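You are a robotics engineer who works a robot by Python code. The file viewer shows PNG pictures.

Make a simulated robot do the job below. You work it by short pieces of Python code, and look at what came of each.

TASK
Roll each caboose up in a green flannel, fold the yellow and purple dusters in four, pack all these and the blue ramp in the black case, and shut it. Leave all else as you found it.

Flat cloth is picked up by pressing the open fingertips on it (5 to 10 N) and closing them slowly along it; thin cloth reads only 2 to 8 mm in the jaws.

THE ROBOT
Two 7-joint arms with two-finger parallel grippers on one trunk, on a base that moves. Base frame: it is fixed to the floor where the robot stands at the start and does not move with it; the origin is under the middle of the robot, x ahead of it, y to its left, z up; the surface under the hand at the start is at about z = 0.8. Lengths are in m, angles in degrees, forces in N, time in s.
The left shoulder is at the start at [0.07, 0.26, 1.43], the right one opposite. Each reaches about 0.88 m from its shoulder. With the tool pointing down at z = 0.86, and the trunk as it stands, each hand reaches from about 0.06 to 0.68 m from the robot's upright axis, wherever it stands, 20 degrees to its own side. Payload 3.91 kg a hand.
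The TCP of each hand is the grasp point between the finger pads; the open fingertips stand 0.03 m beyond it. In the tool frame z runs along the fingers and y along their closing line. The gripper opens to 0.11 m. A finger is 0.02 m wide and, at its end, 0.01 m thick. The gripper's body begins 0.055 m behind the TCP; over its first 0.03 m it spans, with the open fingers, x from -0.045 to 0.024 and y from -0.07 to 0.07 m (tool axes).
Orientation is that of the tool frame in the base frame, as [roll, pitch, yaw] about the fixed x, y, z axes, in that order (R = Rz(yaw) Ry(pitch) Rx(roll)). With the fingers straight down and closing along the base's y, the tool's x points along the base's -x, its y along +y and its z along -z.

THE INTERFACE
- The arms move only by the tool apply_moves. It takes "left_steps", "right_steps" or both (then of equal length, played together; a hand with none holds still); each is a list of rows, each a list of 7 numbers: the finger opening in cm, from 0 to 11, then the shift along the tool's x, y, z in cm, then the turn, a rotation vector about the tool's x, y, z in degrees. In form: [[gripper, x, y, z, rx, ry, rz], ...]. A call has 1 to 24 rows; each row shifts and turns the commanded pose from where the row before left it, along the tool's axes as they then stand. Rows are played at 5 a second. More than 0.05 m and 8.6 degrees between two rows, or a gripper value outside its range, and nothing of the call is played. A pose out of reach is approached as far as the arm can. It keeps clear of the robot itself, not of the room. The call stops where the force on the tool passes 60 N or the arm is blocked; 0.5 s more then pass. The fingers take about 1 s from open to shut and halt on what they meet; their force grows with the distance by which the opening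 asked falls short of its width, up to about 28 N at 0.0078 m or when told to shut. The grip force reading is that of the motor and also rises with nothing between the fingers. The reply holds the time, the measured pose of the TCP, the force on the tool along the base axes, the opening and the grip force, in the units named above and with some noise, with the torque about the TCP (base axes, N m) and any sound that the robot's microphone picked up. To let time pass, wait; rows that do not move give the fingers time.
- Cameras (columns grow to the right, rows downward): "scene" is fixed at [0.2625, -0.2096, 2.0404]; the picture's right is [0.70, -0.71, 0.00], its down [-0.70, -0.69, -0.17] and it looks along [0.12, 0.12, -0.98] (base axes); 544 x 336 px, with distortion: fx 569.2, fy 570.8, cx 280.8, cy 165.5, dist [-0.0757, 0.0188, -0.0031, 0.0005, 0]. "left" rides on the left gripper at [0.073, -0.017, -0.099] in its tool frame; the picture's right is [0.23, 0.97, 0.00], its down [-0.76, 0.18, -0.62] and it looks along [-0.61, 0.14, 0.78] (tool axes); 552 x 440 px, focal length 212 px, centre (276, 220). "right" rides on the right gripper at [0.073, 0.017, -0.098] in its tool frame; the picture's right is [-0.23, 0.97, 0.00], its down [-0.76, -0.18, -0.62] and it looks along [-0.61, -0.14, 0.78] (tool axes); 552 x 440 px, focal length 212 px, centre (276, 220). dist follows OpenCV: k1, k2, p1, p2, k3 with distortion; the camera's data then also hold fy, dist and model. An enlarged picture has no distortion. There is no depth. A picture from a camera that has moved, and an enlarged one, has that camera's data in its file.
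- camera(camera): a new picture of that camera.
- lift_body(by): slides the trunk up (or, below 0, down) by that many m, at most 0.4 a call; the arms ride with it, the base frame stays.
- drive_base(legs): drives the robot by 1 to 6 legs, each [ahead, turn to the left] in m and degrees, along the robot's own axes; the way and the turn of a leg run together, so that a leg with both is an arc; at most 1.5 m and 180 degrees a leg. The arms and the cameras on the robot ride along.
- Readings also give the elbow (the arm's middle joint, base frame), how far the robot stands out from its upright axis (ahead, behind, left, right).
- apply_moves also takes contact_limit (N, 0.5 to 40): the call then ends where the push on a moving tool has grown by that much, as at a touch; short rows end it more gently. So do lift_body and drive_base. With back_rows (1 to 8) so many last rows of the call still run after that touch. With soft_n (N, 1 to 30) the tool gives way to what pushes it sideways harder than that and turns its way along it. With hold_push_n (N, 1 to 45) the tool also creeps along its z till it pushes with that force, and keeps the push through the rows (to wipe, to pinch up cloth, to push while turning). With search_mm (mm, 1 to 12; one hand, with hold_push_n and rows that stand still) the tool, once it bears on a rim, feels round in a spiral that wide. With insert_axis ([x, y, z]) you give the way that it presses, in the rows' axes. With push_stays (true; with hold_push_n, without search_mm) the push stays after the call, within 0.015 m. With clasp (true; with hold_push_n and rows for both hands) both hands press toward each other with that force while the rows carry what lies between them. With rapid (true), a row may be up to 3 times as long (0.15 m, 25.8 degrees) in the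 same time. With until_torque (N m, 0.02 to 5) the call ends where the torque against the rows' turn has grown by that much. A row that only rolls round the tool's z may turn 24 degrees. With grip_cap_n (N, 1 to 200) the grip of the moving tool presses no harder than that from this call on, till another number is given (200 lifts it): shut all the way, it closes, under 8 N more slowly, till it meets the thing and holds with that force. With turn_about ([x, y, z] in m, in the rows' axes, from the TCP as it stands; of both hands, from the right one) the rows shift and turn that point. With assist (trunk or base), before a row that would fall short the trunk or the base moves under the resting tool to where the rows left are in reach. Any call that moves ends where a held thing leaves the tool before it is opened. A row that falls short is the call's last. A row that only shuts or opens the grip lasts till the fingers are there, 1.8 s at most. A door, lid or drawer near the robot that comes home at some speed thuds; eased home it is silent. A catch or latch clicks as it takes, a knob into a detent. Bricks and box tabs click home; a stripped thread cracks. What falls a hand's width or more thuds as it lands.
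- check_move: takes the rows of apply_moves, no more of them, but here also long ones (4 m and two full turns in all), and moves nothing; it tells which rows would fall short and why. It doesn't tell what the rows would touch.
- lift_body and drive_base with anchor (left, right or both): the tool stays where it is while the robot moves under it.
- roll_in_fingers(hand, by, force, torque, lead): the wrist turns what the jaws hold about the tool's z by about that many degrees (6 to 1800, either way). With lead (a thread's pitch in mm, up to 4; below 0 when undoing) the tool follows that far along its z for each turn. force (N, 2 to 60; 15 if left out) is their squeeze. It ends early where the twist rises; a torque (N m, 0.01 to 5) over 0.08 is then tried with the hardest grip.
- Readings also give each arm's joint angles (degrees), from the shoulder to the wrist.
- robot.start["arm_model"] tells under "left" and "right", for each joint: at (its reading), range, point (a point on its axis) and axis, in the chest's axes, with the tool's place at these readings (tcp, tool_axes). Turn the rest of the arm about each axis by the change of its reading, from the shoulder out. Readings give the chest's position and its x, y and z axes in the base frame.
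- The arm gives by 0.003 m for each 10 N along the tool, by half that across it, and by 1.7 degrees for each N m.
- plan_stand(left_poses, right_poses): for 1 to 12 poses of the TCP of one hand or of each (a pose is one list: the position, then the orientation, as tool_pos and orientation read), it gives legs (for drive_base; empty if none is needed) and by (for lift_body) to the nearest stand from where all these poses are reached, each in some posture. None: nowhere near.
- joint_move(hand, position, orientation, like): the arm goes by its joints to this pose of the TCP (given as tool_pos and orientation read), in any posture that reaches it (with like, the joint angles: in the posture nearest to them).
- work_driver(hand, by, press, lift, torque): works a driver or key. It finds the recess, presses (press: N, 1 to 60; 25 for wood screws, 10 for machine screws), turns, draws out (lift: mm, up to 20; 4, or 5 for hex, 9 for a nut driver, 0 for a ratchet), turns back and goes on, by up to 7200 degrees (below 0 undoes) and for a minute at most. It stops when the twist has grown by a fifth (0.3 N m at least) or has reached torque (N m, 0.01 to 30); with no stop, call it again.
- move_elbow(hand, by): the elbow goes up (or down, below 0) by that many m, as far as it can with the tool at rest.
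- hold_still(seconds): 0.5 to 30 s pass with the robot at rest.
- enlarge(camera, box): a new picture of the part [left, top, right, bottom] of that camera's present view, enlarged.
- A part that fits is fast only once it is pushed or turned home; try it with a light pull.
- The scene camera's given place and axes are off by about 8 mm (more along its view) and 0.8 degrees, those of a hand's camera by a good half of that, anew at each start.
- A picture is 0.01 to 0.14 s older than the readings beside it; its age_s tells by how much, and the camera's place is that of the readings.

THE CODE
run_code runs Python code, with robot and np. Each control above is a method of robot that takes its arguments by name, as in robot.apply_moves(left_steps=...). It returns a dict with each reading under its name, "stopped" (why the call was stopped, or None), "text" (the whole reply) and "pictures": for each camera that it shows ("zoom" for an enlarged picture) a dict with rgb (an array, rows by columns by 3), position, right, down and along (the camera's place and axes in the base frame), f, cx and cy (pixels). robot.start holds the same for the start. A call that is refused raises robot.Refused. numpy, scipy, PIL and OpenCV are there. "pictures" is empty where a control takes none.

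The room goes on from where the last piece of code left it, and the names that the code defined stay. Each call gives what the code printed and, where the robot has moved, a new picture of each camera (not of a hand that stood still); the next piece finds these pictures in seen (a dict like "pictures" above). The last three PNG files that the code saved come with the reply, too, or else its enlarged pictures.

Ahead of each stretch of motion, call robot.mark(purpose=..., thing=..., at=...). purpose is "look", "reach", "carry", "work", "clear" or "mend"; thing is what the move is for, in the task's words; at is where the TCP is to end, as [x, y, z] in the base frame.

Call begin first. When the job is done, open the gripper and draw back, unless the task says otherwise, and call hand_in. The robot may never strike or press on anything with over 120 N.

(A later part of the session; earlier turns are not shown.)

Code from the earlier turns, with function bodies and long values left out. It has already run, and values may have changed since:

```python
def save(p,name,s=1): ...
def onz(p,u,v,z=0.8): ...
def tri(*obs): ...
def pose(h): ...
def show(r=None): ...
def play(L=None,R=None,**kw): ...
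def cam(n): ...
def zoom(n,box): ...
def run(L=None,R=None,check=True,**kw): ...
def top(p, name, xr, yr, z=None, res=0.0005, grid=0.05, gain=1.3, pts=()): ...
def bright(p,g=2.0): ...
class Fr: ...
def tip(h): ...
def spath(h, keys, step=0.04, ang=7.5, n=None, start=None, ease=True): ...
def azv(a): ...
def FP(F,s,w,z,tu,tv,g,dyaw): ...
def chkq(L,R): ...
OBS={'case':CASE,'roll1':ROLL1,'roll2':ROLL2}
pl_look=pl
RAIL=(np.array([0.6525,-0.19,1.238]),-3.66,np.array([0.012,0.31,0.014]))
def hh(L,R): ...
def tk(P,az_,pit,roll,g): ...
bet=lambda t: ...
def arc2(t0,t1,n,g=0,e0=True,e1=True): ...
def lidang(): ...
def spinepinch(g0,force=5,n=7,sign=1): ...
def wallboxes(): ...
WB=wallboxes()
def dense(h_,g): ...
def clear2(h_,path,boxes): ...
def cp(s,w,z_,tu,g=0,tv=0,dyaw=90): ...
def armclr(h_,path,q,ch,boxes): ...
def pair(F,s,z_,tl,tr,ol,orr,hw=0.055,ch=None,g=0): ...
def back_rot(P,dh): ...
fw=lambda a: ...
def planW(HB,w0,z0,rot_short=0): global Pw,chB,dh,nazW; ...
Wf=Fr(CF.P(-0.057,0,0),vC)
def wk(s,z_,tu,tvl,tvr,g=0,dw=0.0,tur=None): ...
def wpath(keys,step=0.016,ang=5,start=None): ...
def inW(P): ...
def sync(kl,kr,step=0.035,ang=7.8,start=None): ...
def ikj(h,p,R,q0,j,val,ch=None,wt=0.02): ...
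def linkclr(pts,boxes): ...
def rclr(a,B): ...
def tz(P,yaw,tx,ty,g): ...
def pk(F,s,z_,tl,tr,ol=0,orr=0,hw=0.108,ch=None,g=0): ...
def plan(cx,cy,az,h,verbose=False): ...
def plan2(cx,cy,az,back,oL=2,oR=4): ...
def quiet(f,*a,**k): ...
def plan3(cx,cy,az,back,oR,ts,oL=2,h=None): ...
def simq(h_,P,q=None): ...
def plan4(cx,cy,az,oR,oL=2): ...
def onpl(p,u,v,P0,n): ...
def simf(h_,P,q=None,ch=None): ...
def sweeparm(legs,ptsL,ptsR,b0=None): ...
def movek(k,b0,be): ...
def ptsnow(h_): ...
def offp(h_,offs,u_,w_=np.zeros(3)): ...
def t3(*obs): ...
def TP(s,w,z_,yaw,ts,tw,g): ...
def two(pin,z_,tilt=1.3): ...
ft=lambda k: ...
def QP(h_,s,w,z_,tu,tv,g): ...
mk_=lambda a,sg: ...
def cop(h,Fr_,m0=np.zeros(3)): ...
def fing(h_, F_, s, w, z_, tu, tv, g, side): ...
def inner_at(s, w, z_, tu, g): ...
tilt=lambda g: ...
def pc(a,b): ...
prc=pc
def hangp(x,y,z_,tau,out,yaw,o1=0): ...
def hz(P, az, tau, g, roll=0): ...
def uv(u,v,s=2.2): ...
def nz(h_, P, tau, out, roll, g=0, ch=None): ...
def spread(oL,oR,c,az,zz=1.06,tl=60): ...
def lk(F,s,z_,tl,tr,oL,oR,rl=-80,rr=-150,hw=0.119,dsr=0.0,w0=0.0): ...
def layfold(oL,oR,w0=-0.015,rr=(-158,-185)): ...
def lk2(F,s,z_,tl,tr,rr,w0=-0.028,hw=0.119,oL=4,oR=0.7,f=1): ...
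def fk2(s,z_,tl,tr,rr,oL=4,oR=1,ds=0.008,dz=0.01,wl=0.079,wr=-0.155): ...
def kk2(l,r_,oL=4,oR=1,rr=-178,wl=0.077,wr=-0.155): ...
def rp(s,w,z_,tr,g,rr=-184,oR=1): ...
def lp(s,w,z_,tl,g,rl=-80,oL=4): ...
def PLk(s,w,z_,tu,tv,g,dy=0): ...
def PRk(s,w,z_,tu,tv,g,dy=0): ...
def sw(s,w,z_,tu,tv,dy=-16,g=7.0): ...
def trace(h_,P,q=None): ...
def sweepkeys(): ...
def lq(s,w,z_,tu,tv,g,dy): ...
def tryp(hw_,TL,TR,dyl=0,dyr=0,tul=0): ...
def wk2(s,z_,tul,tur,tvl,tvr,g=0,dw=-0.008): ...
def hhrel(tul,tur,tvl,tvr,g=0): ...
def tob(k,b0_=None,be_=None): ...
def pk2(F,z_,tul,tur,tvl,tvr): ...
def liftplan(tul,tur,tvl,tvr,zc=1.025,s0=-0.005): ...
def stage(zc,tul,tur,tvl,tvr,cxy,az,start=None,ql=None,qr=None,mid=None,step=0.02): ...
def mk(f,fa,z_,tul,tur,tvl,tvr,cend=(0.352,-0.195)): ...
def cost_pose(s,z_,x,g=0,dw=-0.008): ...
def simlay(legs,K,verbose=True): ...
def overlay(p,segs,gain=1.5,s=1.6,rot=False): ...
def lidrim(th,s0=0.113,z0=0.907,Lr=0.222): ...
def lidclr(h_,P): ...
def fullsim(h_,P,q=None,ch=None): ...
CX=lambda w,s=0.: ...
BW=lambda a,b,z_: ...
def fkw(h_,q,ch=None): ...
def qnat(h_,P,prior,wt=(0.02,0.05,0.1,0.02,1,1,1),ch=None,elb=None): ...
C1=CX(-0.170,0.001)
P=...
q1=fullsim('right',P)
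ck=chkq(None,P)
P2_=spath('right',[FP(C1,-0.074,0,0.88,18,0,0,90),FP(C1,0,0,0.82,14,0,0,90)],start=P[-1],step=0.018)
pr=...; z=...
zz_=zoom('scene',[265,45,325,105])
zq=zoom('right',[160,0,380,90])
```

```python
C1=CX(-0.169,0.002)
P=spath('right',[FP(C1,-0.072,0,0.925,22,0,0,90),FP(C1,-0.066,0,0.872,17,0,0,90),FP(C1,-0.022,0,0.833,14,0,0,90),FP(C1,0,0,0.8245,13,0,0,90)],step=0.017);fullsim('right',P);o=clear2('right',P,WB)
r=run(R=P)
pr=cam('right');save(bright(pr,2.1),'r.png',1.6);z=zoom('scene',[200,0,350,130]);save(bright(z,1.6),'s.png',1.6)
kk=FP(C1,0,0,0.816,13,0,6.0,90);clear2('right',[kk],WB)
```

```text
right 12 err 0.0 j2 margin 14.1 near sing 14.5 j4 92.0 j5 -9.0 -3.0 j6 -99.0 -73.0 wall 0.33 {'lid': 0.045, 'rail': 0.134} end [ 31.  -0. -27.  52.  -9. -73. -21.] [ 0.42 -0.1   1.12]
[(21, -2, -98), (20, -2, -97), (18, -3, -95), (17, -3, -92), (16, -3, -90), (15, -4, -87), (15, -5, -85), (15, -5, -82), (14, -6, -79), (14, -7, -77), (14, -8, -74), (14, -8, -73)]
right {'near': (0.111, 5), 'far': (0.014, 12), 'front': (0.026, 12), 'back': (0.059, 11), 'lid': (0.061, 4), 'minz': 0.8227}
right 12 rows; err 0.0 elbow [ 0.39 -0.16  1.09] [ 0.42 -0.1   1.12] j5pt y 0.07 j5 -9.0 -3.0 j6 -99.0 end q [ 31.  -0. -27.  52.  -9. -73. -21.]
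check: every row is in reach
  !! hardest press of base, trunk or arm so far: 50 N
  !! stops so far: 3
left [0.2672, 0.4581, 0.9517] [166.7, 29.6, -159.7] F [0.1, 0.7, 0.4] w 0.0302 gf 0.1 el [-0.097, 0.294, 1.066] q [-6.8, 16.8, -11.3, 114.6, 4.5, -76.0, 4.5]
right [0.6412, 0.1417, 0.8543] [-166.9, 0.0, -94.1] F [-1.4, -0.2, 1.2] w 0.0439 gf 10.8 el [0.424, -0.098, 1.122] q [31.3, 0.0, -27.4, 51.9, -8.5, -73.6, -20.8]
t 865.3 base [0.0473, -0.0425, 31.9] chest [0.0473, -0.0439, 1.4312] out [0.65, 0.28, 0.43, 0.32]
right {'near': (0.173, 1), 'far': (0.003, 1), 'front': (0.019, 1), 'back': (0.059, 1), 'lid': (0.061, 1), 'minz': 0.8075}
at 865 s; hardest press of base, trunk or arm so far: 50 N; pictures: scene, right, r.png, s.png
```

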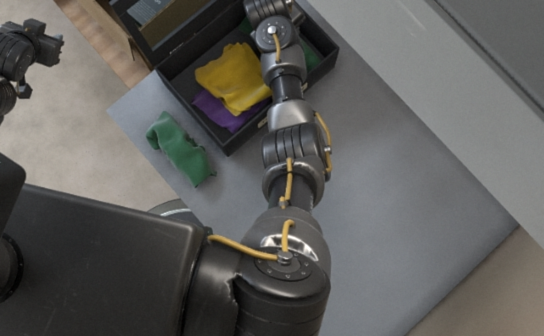

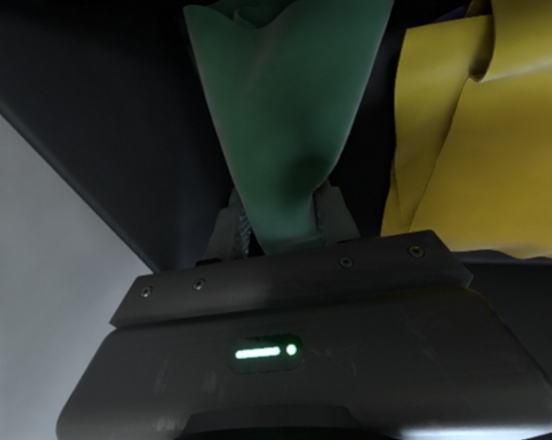

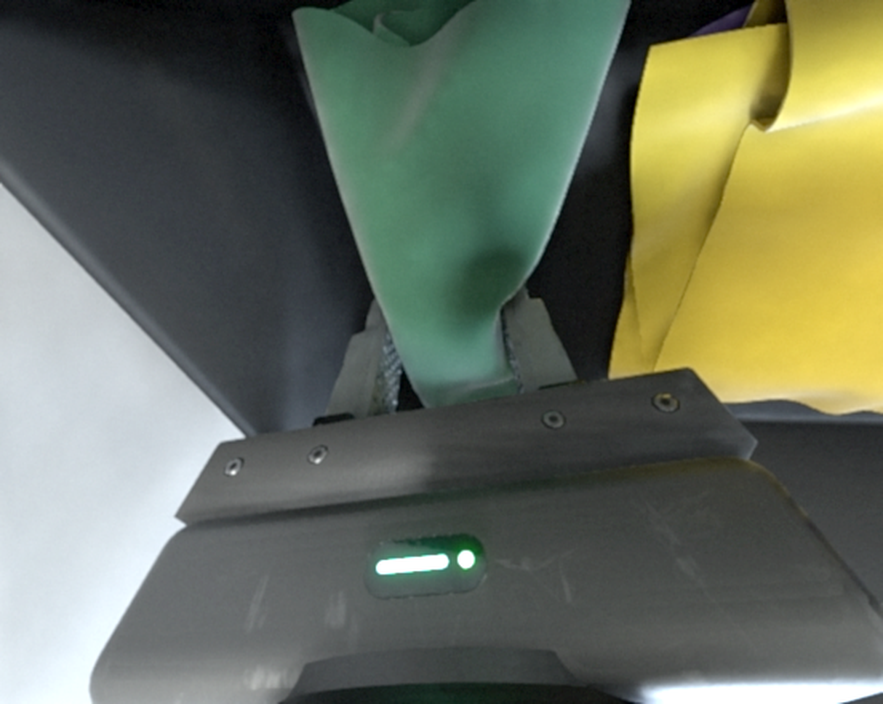

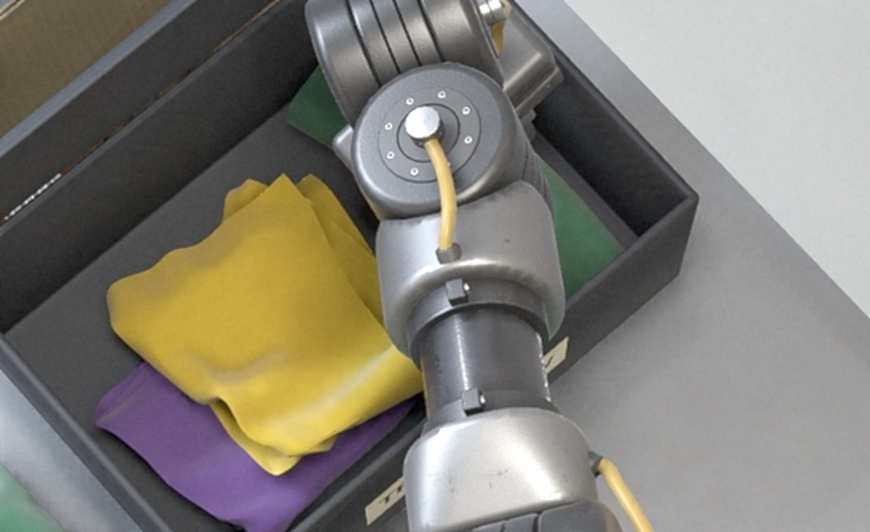

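```python
P=[FP(C1,0,0,z_,tu,0,0,90) for z_,tu in((0.823,12.5),(0.8215,12),(0.820,12))];clear2('right',P,WB)
r=run(R=P,contact_limit=2.5);print(Wf.loc(tip('right')))
robot.mark(purpose='clear',thing='red caboose in its flannel',at=FP(C1,-0.02,0,0.9,16,0,6,90)[0].tolist())
p,R_=pose('right');kk=[(p-C1.u*d,R_,g) for d,g in((0.0,5.0),(0.001,5.5),(0.002,5.9))];clear2('right',kk,WB)
r=run(R=kk,grip_cap_n=200)
pr=cam('right');save(bright(pr,2.1),'r.png',1.6)
```

```text
right {'near': (0.174, 1), 'far': (0.009, 3), 'front': (0.023, 3), 'back': (0.059, 1), 'lid': (0.061, 1), 'minz': 0.8183}
right 3 rows; err 0.0 elbow [ 0.42 -0.1   1.12] [ 0.43 -0.09  1.13] j5pt y 0.08 j5 -9.0 -9.0 j6 -73.0 end q [ 32.  -0. -26.  50.  -9. -73. -22.]
check: every row is in reach
  !! hardest press of base, trunk or arm so far: 50 N
  !! stops so far: 3
  !! stopped in row 3 (right hand): the force on the tool changed by as much as was asked; the commanded pose now lies on the row's line, as far along as the tool got
STOPPED: stopped in row 3 (right hand): the force on the tool changed by as much as was asked; the commanded pose now lies on the row's line, as far along as the tool got
left [0.2676, 0.4581, 0.9516] [166.8, 29.6, -159.7] F [0.0, 0.5, 0.3] w 0.0302 gf 0.1 el [-0.097, 0.294, 1.066] q [-6.8, 16.8, -11.3, 114.6, 4.5, -76.0, 4.5]
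right [0.6424, 0.1413, 0.8534] [-167.6, -0.1, -93.6] F [-1.1, 0.3, 0.4] w 0.0442 gf 11.0 el [0.425, -0.097, 1.123] q [31.6, -0.2, -26.5, 51.2, -9.4, -73.6, -21.4]
t 866.3 base [0.0473, -0.0425, 31.9] chest [0.0479, -0.0437, 1.4312] out [0.65, 0.28, 0.43, 0.32]
[ 0.0019 -0.1694  0.8241]
right {'near': (0.172, 3), 'far': (0.005, 3), 'front': (0.026, 1), 'back': (0.06, 1), 'lid': (0.061, 1), 'minz': 0.816}
right 3 rows; err 0.0 elbow [ 0.42 -0.1   1.12] [ 0.43 -0.1   1.12] j5pt y 0.08 j5 -9.0 -9.0 j6 -74.0 end q [ 31.  -0. -27.  52.  -9. -74. -21.]
check: every row is in reach
  !! hardest press of base, trunk or arm so far: 50 N
  !! stops so far: 3
left [0.2676, 0.458, 0.9516] [166.7, 29.6, -159.7] F [0.2, 0.4, 0.3] w 0.0302 gf 0.2 el [-0.097, 0.294, 1.066] q [-6.8, 16.8, -11.3, 114.6, 4.5, -76.0, 4.5]
right [0.6411, 0.141, 0.8546] [-168.1, -0.1, -93.7] F [-0.5, -0.1, 0.5] w 0.059 gf 0.3 el [0.424, -0.097, 1.123] q [31.4, -0.3, -25.8, 51.5, -9.8, -74.2, -21.5]
t 867.8 base [0.0473, -0.0425, 31.9] chest [0.0478, -0.0438, 1.4312] out [0.65, 0.28, 0.43, 0.32]
at 868 s; hardest press of base, trunk or arm so far: 50 N; pictures: scene, right, r.png
```

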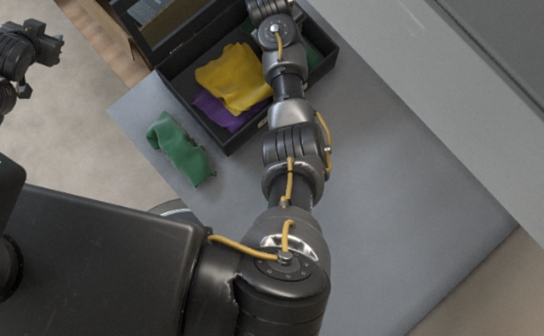

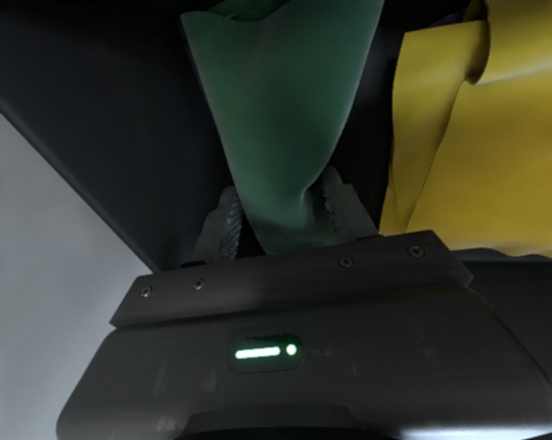

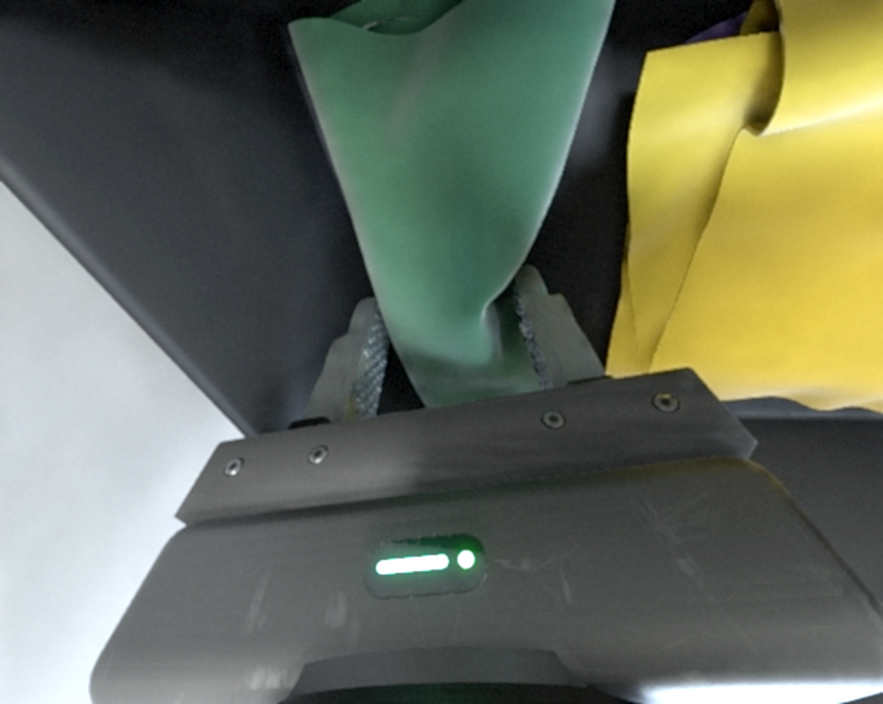

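```python
F2=Fr(np.array([0.3035,0.122,0.]),azv(-3));p,R_=pose('right')
K=[(p+[-0.002,0,0.04],R_,5.9),FP(C1,-0.05,-0.005,0.925,21,5,6.5,90),FP(F2,0.10,0.0,0.945,24,17,8,90),FP(F2,0.02,0,0.935,21,20,9,90),FP(F2,-0.003,0,0.873,15,15,9,90)]
P=spath('right',K,step=0.035);q1=fullsim('right',P);o=clear2('right',P,WB);ck=chkq(None,P);print(ck,hh([(*pose('left'),3)]*len(P),P).min())
P2_=spath('right',[FP(F2,0,0,0.8165,11,12,9,90)],start=P[-1],step=0.02);fullsim('right',P2_,q1);clear2('right',P2_,{'case':OBS['case']});print(chkq(None,P+P2_))
```

```text
right 15 err 0.0 j2 margin 14.1 near sing 14.4 j4 118.0 j5 -13.0 -7.0 j6 -98.0 -78.0 wall 0.249 {'lid': 0.045, 'rail': 0.088} end [ 18.  13. -81. 107. -12. -90.  36.] [ 0.38 -0.21  1.08]
[(14, -10, -78), (14, -11, -84), (16, -10, -88), (18, -8, -91), (19, -8, -92), (20, -7, -93), (23, -6, -93), (26, -6, -94), (29, -7, -95), (31, -9, -95), (30, -11, -97), (29, -12, -97), (27, -12, -97), (25, -11, -92), (24, -11, -90)]
right {'near': (0.019, 10), 'far': (0.005, 1), 'front': (0.045, 1), 'back': (0.06, 1), 'lid': (0.061, 1), 'minz': 0.8366}
every row is in reach 0.21
right 4 err 0.0 j2 margin 21.7 near sing 21.7 j4 105.0 j5 -14.0 -12.0 j6 -88.0 -81.0 wall 0.269 {'lid': 0.162, 'rail': 0.231} end [ 14.  12. -75.  96. -14. -81.  33.] [ 0.35 -0.21  1.07]
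[(24, -11, -88), (23, -12, -85), (22, -13, -82), (22, -13, -81)]
right {'case': (0.015, 4), 'minz': 0.8042}
every row is in reach
at 868 s; hardest press of base, trunk or arm so far: 50 N; pictures: scene
```

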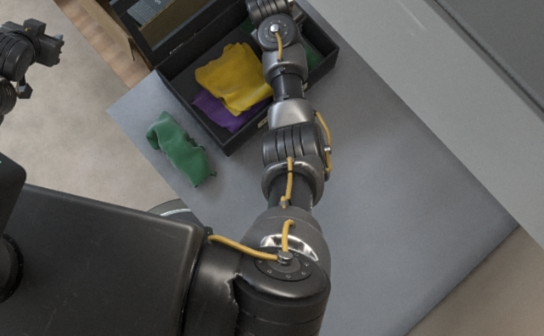

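```python
robot.mark(purpose='reach',thing='yellow caboose in its flannel',at=P2_[-1][0].tolist())
r=run(R=P)
pr=cam('right');save(bright(pr,1.4),'r.png',1.6);z=zoom('scene',[190,0,350,130]);save(bright(z,1.7),'s.png',1.7)
save(np.hstack([top(pr,None,(0.22,0.39),(0.0,0.26),z=zz,gain=1.3,res=0.0004,grid=0.02) for zz in(0.815,0.835)]),'b.png')
```

```text
right 15 rows; err 0.0 elbow [ 0.38 -0.24  1.08] [ 0.42 -0.1   1.12] j5pt y -0.01 j5 -13.0 -7.0 j6 -98.0 end q [ 18.  13. -81. 107. -12. -90.  36.]
check: every row is in reach
  !! hardest press of base, trunk or arm so far: 50 N
  !! stops so far: 3
left [0.2677, 0.458, 0.9516] [166.7, 29.6, -159.7] F [0.0, 0.8, 0.4] w 0.0302 gf 0.1 el [-0.097, 0.294, 1.066] q [-6.8, 16.8, -11.3, 114.6, 4.5, -76.0, 4.5]
right [0.2927, 0.1142, 0.9002] [-164.3, 14.5, -88.9] F [-0.5, 0.0, 0.3] w 0.0912 gf 0.1 el [0.38, -0.211, 1.077] q [18.5, 13.3, -82.0, 107.3, -9.5, -90.0, 35.4]
t 871.3 base [0.0473, -0.0425, 31.9] chest [0.048, -0.0438, 1.4312] out [0.48, 0.28, 0.43, 0.38]
at 871 s; hardest press of base, trunk or arm so far: 50 N; pictures: scene, right, r.png, s.png, b.png
```

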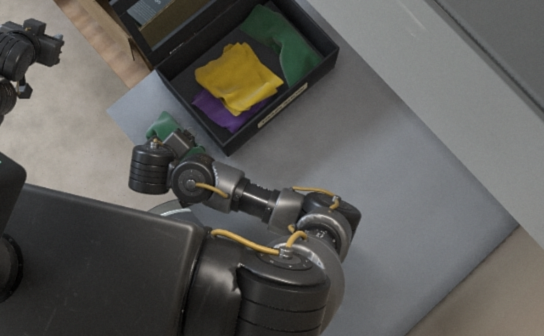

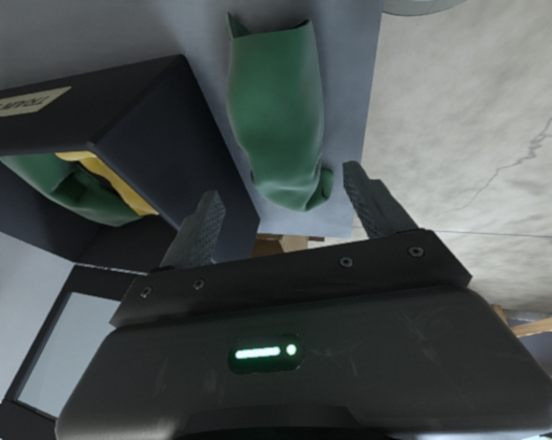

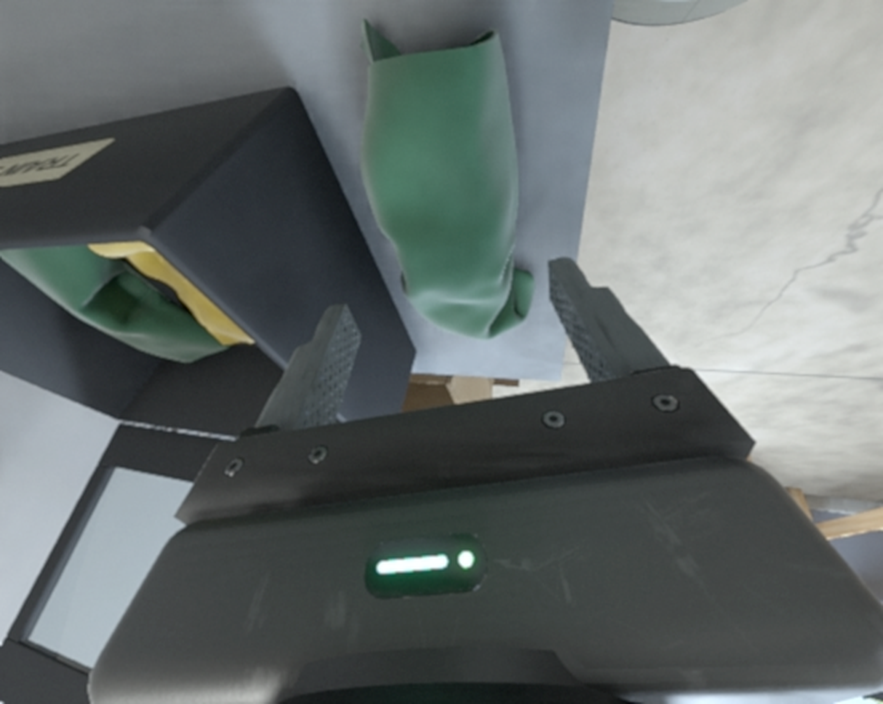

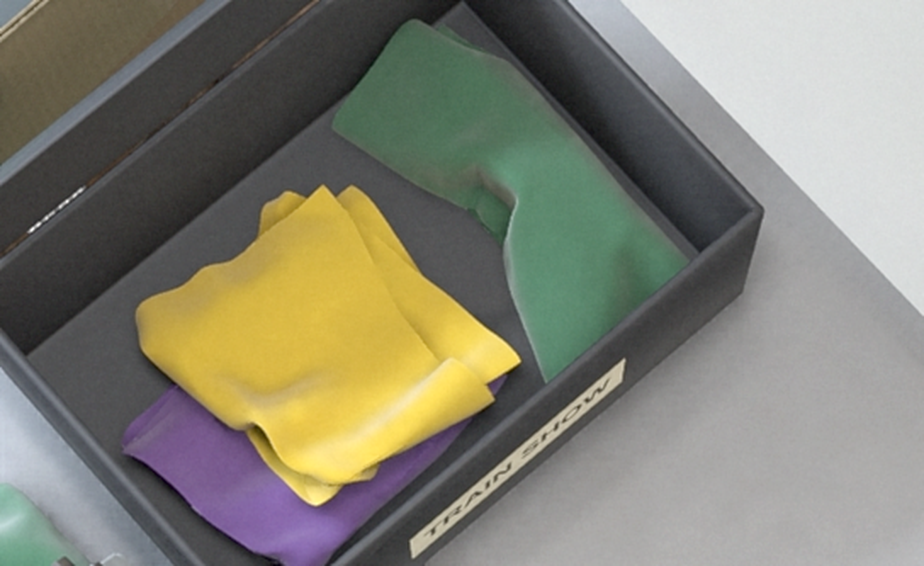

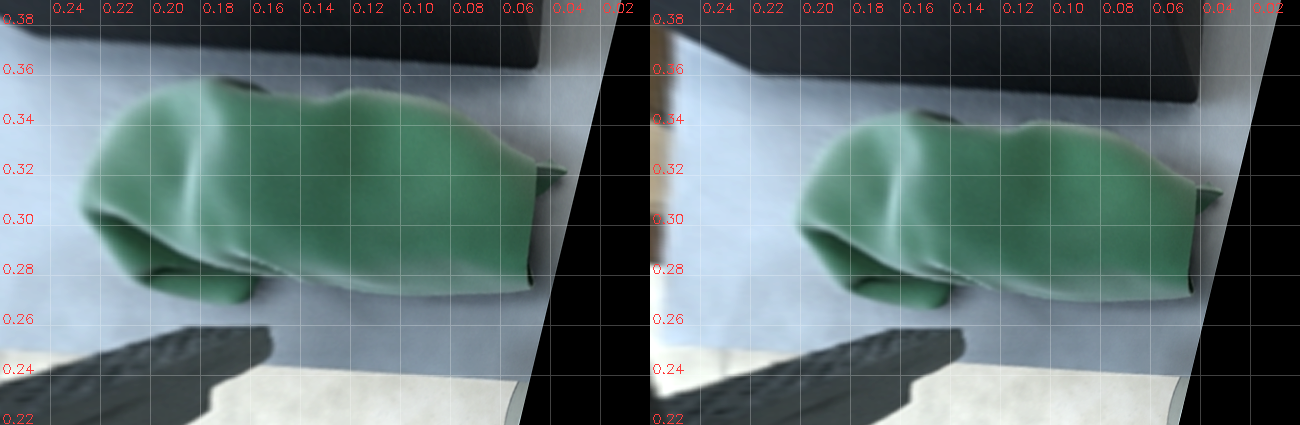

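```python
F2=Fr(np.array([0.304,0.123,0.]),azv(-3))
P=spath('right',[FP(F2,0,0,0.8155,10,12,9,90)],step=0.02);clear2('right',P,{'case':OBS['case']})
r=run(R=P)
r=play(R=[[g,0,0,0,0,0,0] for g in(7.6,6.4)]+[[0,0,0,0,0,0,0]],grip_cap_n=11);show(r)
pr=cam('right');save(bright(pr,1.5),'r.png',1.6)
```

```text
right {'case': (0.014, 4), 'minz': 0.8041}
right 4 rows; err 0.0 elbow [ 0.34 -0.22  1.07] [ 0.37 -0.21  1.07] j5pt y 0.0 j5 -13.0 -10.0 j6 -88.0 end q [ 12.  11. -72.  96. -13. -81.  30.]
check: every row is in reach
  !! hardest press of base, trunk or arm so far: 50 N
  !! stops so far: 3
left [0.2676, 0.458, 0.9517] [166.7, 29.6, -159.7] F [0.1, 0.6, 0.3] w 0.0302 gf 0.1 el [-0.097, 0.294, 1.066] q [-6.8, 16.8, -11.3, 114.6, 4.5, -76.0, 4.5]
right [0.2978, 0.1167, 0.8443] [-170.0, 12.0, -90.7] F [-0.5, 0.2, 0.4] w 0.0912 gf 0.0 el [0.344, -0.219, 1.065] q [12.0, 11.3, -71.9, 96.4, -12.0, -80.2, 28.7]
t 872.7 base [0.0473, -0.0425, 31.9] chest [0.0478, -0.0439, 1.4312] out [0.48, 0.28, 0.43, 0.37]
  !! hardest press of base, trunk or arm so far: 50 N
  !! stops so far: 3
left [0.2676, 0.4581, 0.9516] [166.8, 29.6, -159.7] F [0.0, 0.8, 0.3] w 0.0302 gf 0.1 el [-0.097, 0.294, 1.066] q [-6.8, 16.8, -11.3, 114.6, 4.5, -76.0, 4.5]
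right [0.2983, 0.1171, 0.8444] [-170.0, 11.9, -90.7] F [-0.7, 0.1, 0.5] w 0.0456 gf 8.9 el [0.343, -0.219, 1.065] q [11.9, 11.2, -71.6, 96.3, -12.2, -80.3, 28.5]
t 875.9 base [0.0473, -0.0425, 31.9] chest [0.0478, -0.0438, 1.4312] out [0.48, 0.28, 0.43, 0.37]
at 876 s; hardest press of base, trunk or arm so far: 50 N; pictures: scene, right, r.png
```

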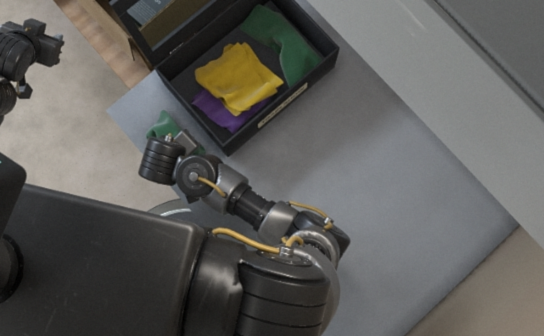

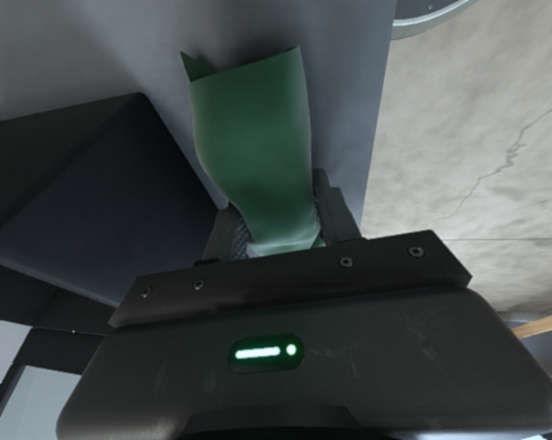

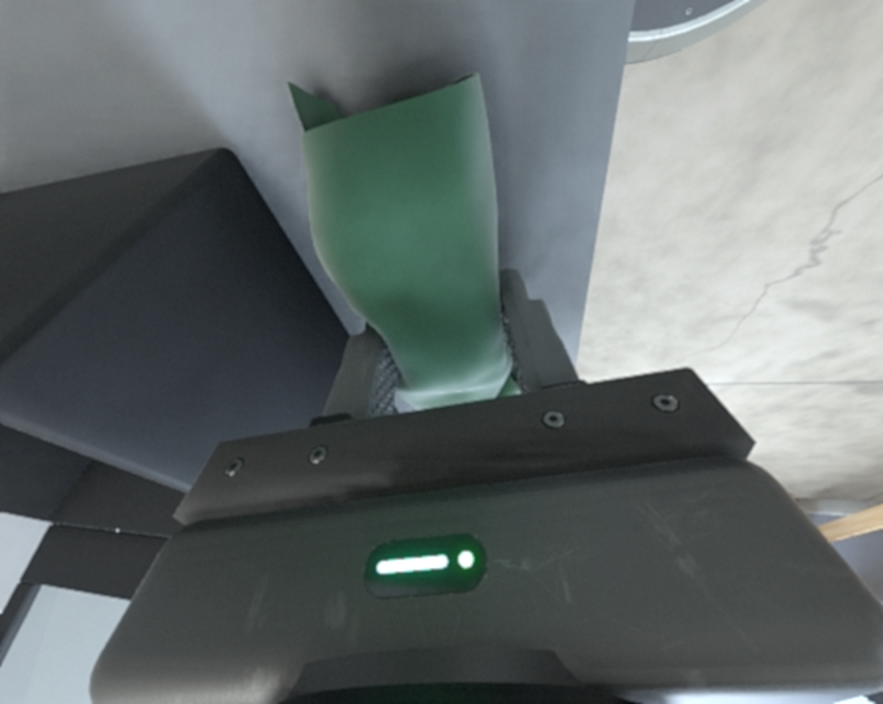

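```python
C2=CX(-0.052,-0.002)
K=[FP(F2,-0.002,0.003,0.885,13,16,0,90),FP(F2,0.012,0.022,0.95,20,22,0,90),FP(C2,-0.135,0,0.948,23,19,0,90),FP(C2,-0.075,0,0.905,17,14,0,90)]
P=spath('right',K,step=0.026);q1=fullsim('right',P);o=clear2('right',P,WB);ck=chkq(None,P);print(ck)
P2_=spath('right',[FP(C2,-0.035,0,0.868,13,12,0,90),FP(C2,0,0,0.845,10,12,0,90)],start=P[-1],step=0.016);fullsim('right',P2_,q1);clear2('right',P2_,WB)
if ck.startswith('every') and min(o[k][0] for k in WB)>0.01:
    robot.mark(purpose='carry',thing='yellow caboose in its flannel',at=P2_[-1][0].tolist())
    r=run(R=P)
    pr=cam('right');save(bright(pr,1.8),'r.png',1.6);z=zoom('scene',[150,10,310,150]);save(bright(z,1.6),'s.png',1.7)
```

```text
right 13 err 0.0 j2 margin 18.6 near sing 18.6 j4 118.0 j5 -16.0 -11.0 j6 -98.0 -82.0 wall 0.262 {'lid': 0.102, 'rail': 0.199} end [ 12.   9. -46. 102. -16. -88.   6.] [ 0.35 -0.2   1.07]
[(22, -11, -82), (23, -11, -85), (23, -11, -88), (24, -11, -92), (25, -12, -96), (26, -14, -97), (26, -13, -97), (26, -13, -96), (26, -13, -95), (25, -13, -93), (22, -13, -91), (20, -14, -89), (19, -15, -88)]
right {'near': (0.02, 1), 'far': (0.21, 13), 'front': (0.034, 1), 'back': (0.098, 12), 'lid': (0.092, 13), 'minz': 0.8253}
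every row is in reach
right 8 err 0.0 j2 margin 12.4 near sing 13.8 j4 101.0 j5 -24.0 -16.0 j6 -87.0 -78.0 wall 0.282 {'lid': 0.095, 'rail': 0.177} end [ 14.   2. -25.  83. -24. -78.  -6.] [ 0.34 -0.17  1.07]
[(18, -16, -87), (17, -17, -85), (16, -18, -84), (15, -19, -82), (14, -20, -81), (13, -22, -79), (13, -23, -78), (12, -24, -77)]
right {'near': (0.033, 3), 'far': (0.107, 8), 'front': (0.024, 8), 'back': (0.084, 8), 'lid': (0.089, 6), 'minz': 0.8415}
right 13 rows; err 0.0 elbow [ 0.35 -0.22  1.07] [ 0.41 -0.19  1.09] j5pt y 0.0 j5 -16.0 -11.0 j6 -98.0 end q [ 12.   9. -46. 102. -16. -88.   6.]
check: every row is in reach
  !! hardest press of base, trunk or arm so far: 50 N
  !! stops so far: 3
left [0.2676, 0.458, 0.9517] [166.7, 29.6, -159.7] F [-0.2, 0.4, 0.1] w 0.0302 gf 0.0 el [-0.097, 0.294, 1.066] q [-6.8, 16.8, -11.3, 114.6, 4.5, -76.0, 4.5]
right [0.4476, 0.1419, 0.9324] [-162.4, 13.3, -89.7] F [-0.6, 0.0, -0.5] w 0.0454 gf 8.5 el [0.352, -0.205, 1.068] q [12.5, 9.2, -47.1, 102.4, -11.3, -88.1, 3.2]
t 878.9 base [0.0473, -0.0425, 31.9] chest [0.0479, -0.0439, 1.4312] out [0.48, 0.28, 0.43, 0.37]
at 880 s; hardest press of base, trunk or arm so far: 50 N; pictures: scene, right, r.png, s.png
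```

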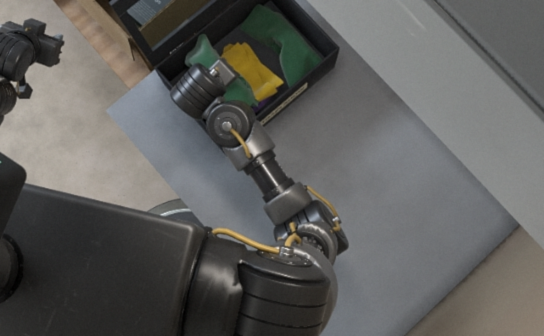

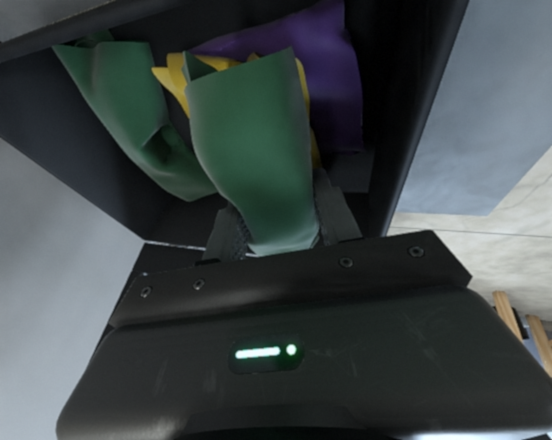

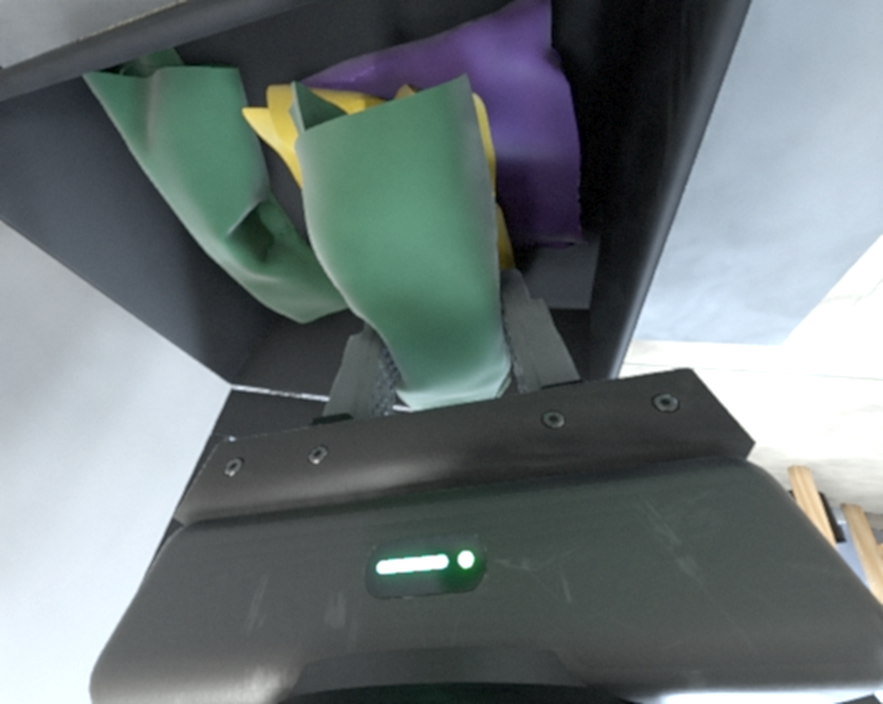

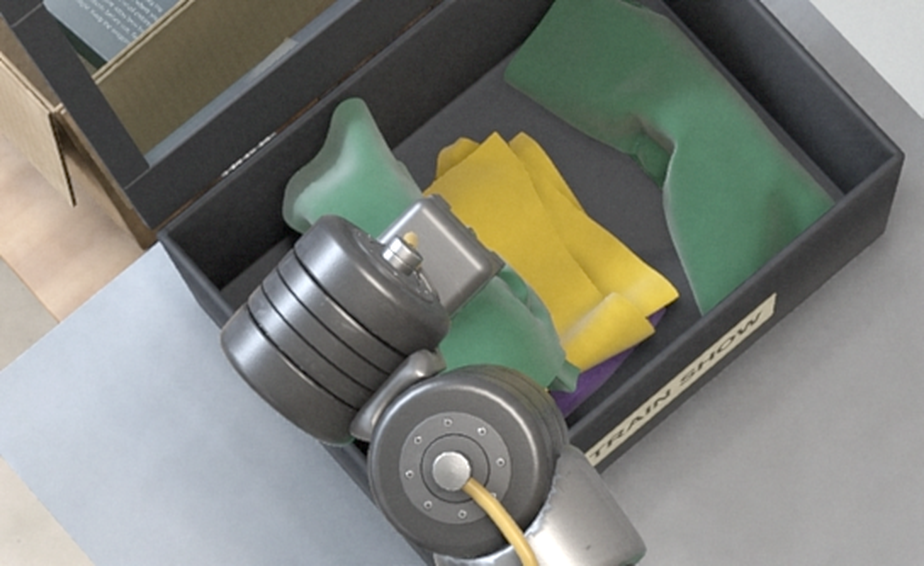

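```python
for nm,b in(('back tip',(355,100)),('back2',(287,210))):print(nm,[Wf.loc(onz(z,b[0]/1.7,b[1]/1.7,zz)).round(3) for zz in(0.88,0.90,0.92)])
X,e=tri((pr,293/1.6,83/1.6),(z,575/1.7,375/1.7));print('front tail corner',Wf.loc(X).round(3),e,Wf.loc(tip('right')).round(3))
zz_=zoom('scene',[185,25,245,75]);save(bright(zz_,1.6),'a.png',1.5)
```

```text
back tip [array([ 0.112, -0.026,  0.88 ]), array([ 0.103, -0.023,  0.9  ]), array([ 0.095, -0.019,  0.92 ])]
back2 [array([0.088, 0.04 , 0.88 ]), array([0.08 , 0.043, 0.9  ]), array([0.072, 0.045, 0.92 ])]
front tail corner [-0.086 -0.011  0.897] [0.0017, 0.0017] [-0.003  0.023  0.905]
at 880 s; hardest press of base, trunk or arm so far: 50 N; pictures: a.png
```

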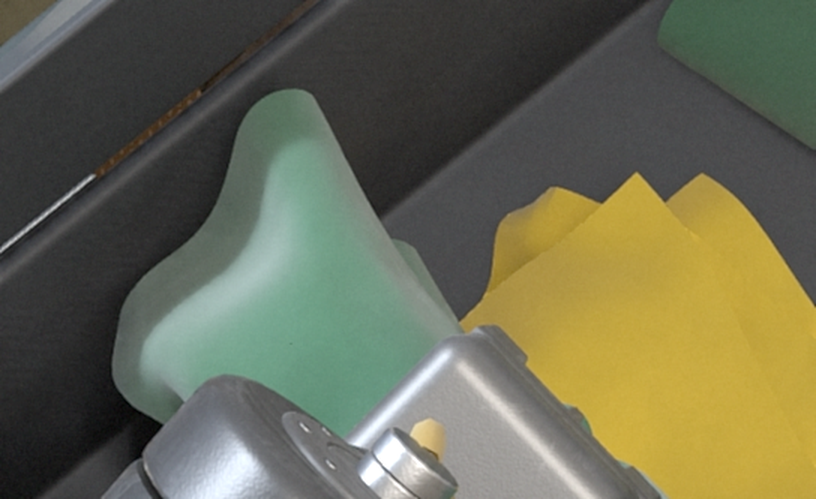

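```python
C2=CX(-0.050,-0.008)
P=spath('right',[FP(C2,-0.038,0,0.872,13,12,0,90),FP(C2,-0.004,0,0.851,10,12,0,90)],step=0.015);fullsim('right',P);clear2('right',P,WB)
r=run(R=P)
P=[FP(C2,s_,0,z_,10,12,0,90) for s_,z_ in((-0.002,0.848),(0,0.845),(0,0.842),(0,0.839),(0,0.836),(0,0.833),(0,0.830))];clear2('right',P,WB)
r=run(R=P,contact_limit=2.2);print(Wf.loc(tip('right')))
pr=cam('right');save(bright(pr,1.9),'r.png',1.6)
```

```text
right 8 err 0.0 j2 margin 11.2 near sing 12.3 j4 101.0 j5 -21.0 -12.0 j6 -87.0 -80.0 wall 0.279 {'lid': 0.101, 'rail': 0.177} end [ 11.   2. -24.  86. -21. -80. -11.] [ 0.33 -0.17  1.07]
[(18, -11, -87), (17, -13, -86), (16, -14, -84), (14, -15, -83), (13, -17, -82), (12, -18, -81), (11, -20, -80), (11, -20, -79)]
right {'near': (0.034, 4), 'far': (0.114, 8), 'front': (0.032, 8), 'back': (0.091, 8), 'lid': (0.093, 1), 'minz': 0.8475}
right 8 rows; err 0.0 elbow [ 0.33 -0.2   1.06] [ 0.35 -0.17  1.07] j5pt y 0.02 j5 -21.0 -12.0 j6 -87.0 end q [ 11.   2. -24.  86. -21. -80. -11.]
check: every row is in reach
  !! hardest press of base, trunk or arm so far: 50 N
  !! stops so far: 3
left [0.2677, 0.4581, 0.9516] [166.7, 29.6, -159.7] F [0.0, 0.4, 0.0] w 0.0302 gf 0.0 el [-0.097, 0.294, 1.066] q [-6.8, 16.8, -11.3, 114.6, 4.5, -76.0, 4.5]
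right [0.5193, 0.1338, 0.8805] [-169.8, 11.8, -91.5] F [-0.4, 0.0, 0.0] w 0.0456 gf 8.8 el [0.331, -0.17, 1.066] q [11.4, 1.4, -23.6, 86.0, -20.2, -79.8, -11.3]
t 881.7 base [0.0473, -0.0425, 31.9] chest [0.048, -0.0438, 1.4312] out [0.54, 0.28, 0.43, 0.32]
right {'near': (0.062, 7), 'far': (0.106, 7), 'front': (0.012, 7), 'back': (0.088, 7), 'lid': (0.095, 1), 'minz': 0.8265}
right 7 rows; err 0.0 elbow [ 0.33 -0.17  1.07] [ 0.34 -0.17  1.07] j5pt y 0.02 j5 -20.0 -19.0 j6 -79.0 end q [ 12.   2. -25.  81. -19. -75. -11.]
check: every row is in reach
  !! hardest press of base, trunk or arm so far: 50 N
  !! stops so far: 3
  !! stopped in row 7 (right hand): the force on the tool changed by as much as was asked; the commanded pose now lies on the row's line, as far along as the tool got
STOPPED: stopped in row 7 (right hand): the force on the tool changed by as much as was asked; the commanded pose now lies on the row's line, as far along as the tool got
left [0.2676, 0.458, 0.9516] [166.7, 29.6, -159.7] F [-0.1, 0.7, 0.2] w 0.0302 gf 0.0 el [-0.097, 0.294, 1.066] q [-6.8, 16.8, -11.3, 114.6, 4.5, -76.0, 4.5]
right [0.5238, 0.1326, 0.8612] [-169.7, 11.8, -91.5] F [-0.4, -0.2, 1.0] w 0.0456 gf 8.9 el [0.338, -0.172, 1.067] q [12.3, 2.4, -25.2, 81.9, -18.9, -75.9, -11.1]
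t 884.0 base [0.0473, -0.0425, 31.9] chest [0.0478, -0.0438, 1.4312] out [0.54, 0.28, 0.43, 0.33]
[-0.0082 -0.0503  0.8323]
at 884 s; hardest press of base, trunk or arm so far: 50 N; pictures: scene, right, r.png
```

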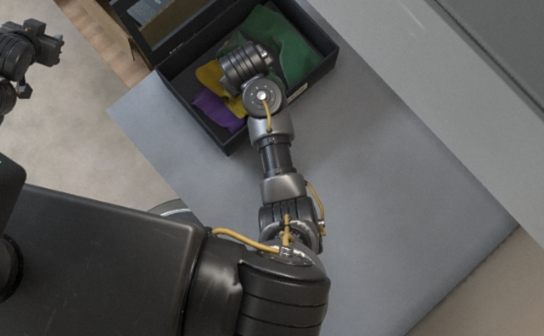

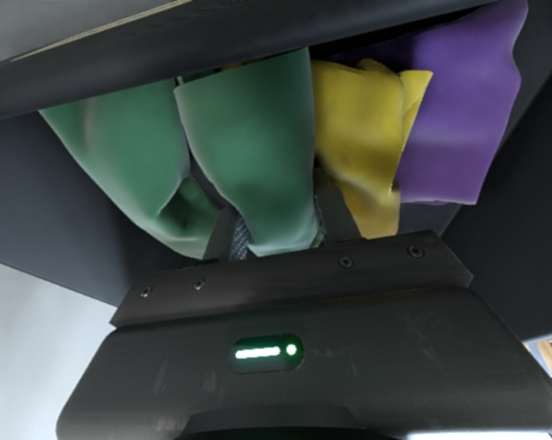

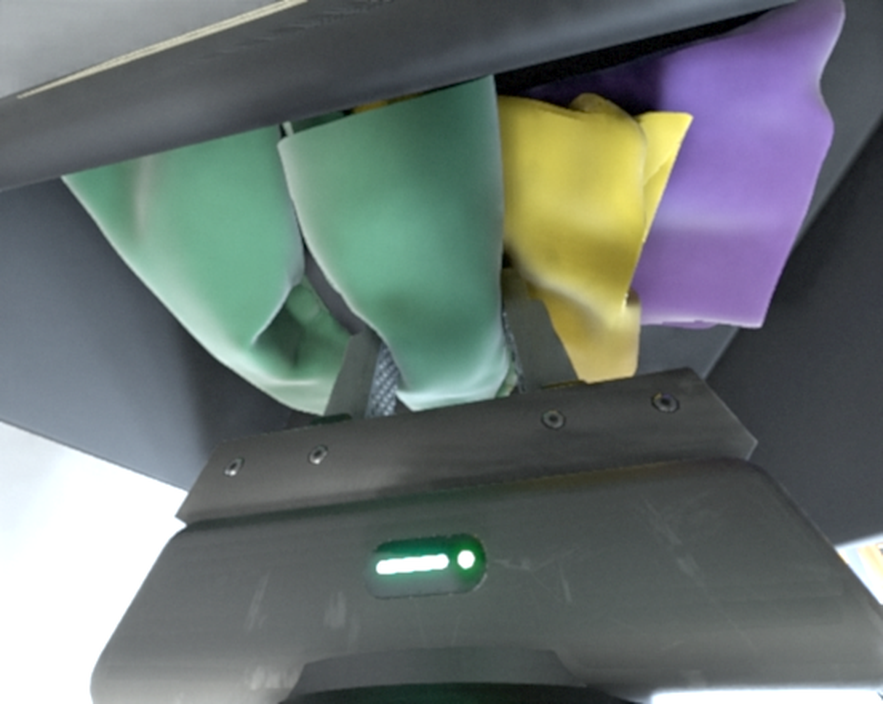

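```python
pl=cam('left');plP=pl;save(np.ascontiguousarray(np.rot90(bright(pl,1.0),2)),'a.png',2)
save(np.hstack([top(p,None,(-0.6,0.9),(0.1,1.7),z=0.0,res=0.0025,grid=0.1,gain=1.0) for p in(pl,pl_look)]),'b.png')
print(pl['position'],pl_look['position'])
prc(171,175)
```

```text
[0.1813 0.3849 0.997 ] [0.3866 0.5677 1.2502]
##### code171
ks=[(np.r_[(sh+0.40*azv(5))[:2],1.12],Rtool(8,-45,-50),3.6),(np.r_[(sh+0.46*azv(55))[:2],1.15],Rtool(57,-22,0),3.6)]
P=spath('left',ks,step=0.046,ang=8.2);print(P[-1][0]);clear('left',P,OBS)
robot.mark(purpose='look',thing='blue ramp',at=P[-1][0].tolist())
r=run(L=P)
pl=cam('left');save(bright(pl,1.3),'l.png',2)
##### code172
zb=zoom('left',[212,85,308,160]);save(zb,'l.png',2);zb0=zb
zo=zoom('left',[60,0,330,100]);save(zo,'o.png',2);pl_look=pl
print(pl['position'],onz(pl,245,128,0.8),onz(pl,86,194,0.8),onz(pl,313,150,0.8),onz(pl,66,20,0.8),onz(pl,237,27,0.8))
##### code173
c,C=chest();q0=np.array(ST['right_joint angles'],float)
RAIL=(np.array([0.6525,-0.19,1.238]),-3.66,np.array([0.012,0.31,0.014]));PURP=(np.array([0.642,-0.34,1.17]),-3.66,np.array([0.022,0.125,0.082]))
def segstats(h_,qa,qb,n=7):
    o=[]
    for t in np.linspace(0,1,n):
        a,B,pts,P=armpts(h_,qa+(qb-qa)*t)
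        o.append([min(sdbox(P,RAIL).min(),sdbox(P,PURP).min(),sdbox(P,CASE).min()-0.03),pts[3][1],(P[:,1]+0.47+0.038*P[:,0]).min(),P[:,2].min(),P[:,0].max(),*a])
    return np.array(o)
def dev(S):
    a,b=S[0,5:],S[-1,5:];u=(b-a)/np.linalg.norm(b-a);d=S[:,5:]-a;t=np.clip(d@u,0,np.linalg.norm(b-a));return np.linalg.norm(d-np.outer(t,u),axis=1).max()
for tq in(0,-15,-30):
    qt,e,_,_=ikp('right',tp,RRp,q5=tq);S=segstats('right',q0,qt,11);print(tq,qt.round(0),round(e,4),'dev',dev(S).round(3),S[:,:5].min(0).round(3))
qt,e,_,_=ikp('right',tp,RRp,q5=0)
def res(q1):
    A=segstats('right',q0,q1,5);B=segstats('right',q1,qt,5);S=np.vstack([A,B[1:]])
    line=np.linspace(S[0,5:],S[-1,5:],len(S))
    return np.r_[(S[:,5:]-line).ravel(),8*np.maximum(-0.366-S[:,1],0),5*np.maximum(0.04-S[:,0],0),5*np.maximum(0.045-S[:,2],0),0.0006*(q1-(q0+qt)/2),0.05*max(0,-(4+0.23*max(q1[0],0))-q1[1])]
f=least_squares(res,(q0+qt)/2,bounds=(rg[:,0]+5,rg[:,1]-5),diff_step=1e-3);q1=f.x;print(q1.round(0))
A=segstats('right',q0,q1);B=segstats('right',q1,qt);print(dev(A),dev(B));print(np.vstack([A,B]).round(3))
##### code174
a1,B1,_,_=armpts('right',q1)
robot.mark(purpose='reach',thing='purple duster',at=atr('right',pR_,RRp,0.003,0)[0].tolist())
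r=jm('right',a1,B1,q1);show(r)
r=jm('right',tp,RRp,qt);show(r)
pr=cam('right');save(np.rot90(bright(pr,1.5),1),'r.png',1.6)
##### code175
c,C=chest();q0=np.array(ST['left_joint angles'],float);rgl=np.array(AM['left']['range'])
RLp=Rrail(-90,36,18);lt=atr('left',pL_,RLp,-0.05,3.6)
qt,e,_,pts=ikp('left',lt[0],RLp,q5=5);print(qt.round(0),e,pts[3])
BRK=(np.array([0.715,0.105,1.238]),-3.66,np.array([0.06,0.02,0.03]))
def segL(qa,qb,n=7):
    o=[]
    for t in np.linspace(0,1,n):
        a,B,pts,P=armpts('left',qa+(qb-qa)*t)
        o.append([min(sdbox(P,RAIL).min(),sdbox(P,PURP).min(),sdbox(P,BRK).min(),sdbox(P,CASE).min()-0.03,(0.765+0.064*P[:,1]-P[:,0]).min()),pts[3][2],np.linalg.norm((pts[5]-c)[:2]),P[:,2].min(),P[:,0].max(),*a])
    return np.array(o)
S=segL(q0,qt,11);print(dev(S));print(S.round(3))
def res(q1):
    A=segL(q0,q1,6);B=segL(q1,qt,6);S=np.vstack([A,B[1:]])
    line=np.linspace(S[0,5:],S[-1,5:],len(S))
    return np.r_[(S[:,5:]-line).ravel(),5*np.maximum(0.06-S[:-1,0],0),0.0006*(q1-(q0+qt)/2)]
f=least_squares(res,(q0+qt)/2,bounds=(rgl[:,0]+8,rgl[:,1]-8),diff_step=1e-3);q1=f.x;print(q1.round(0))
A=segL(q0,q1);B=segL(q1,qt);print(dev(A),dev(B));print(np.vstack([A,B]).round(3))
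at 884 s; hardest press of base, trunk or arm so far: 50 N; pictures: a.png, b.png
```

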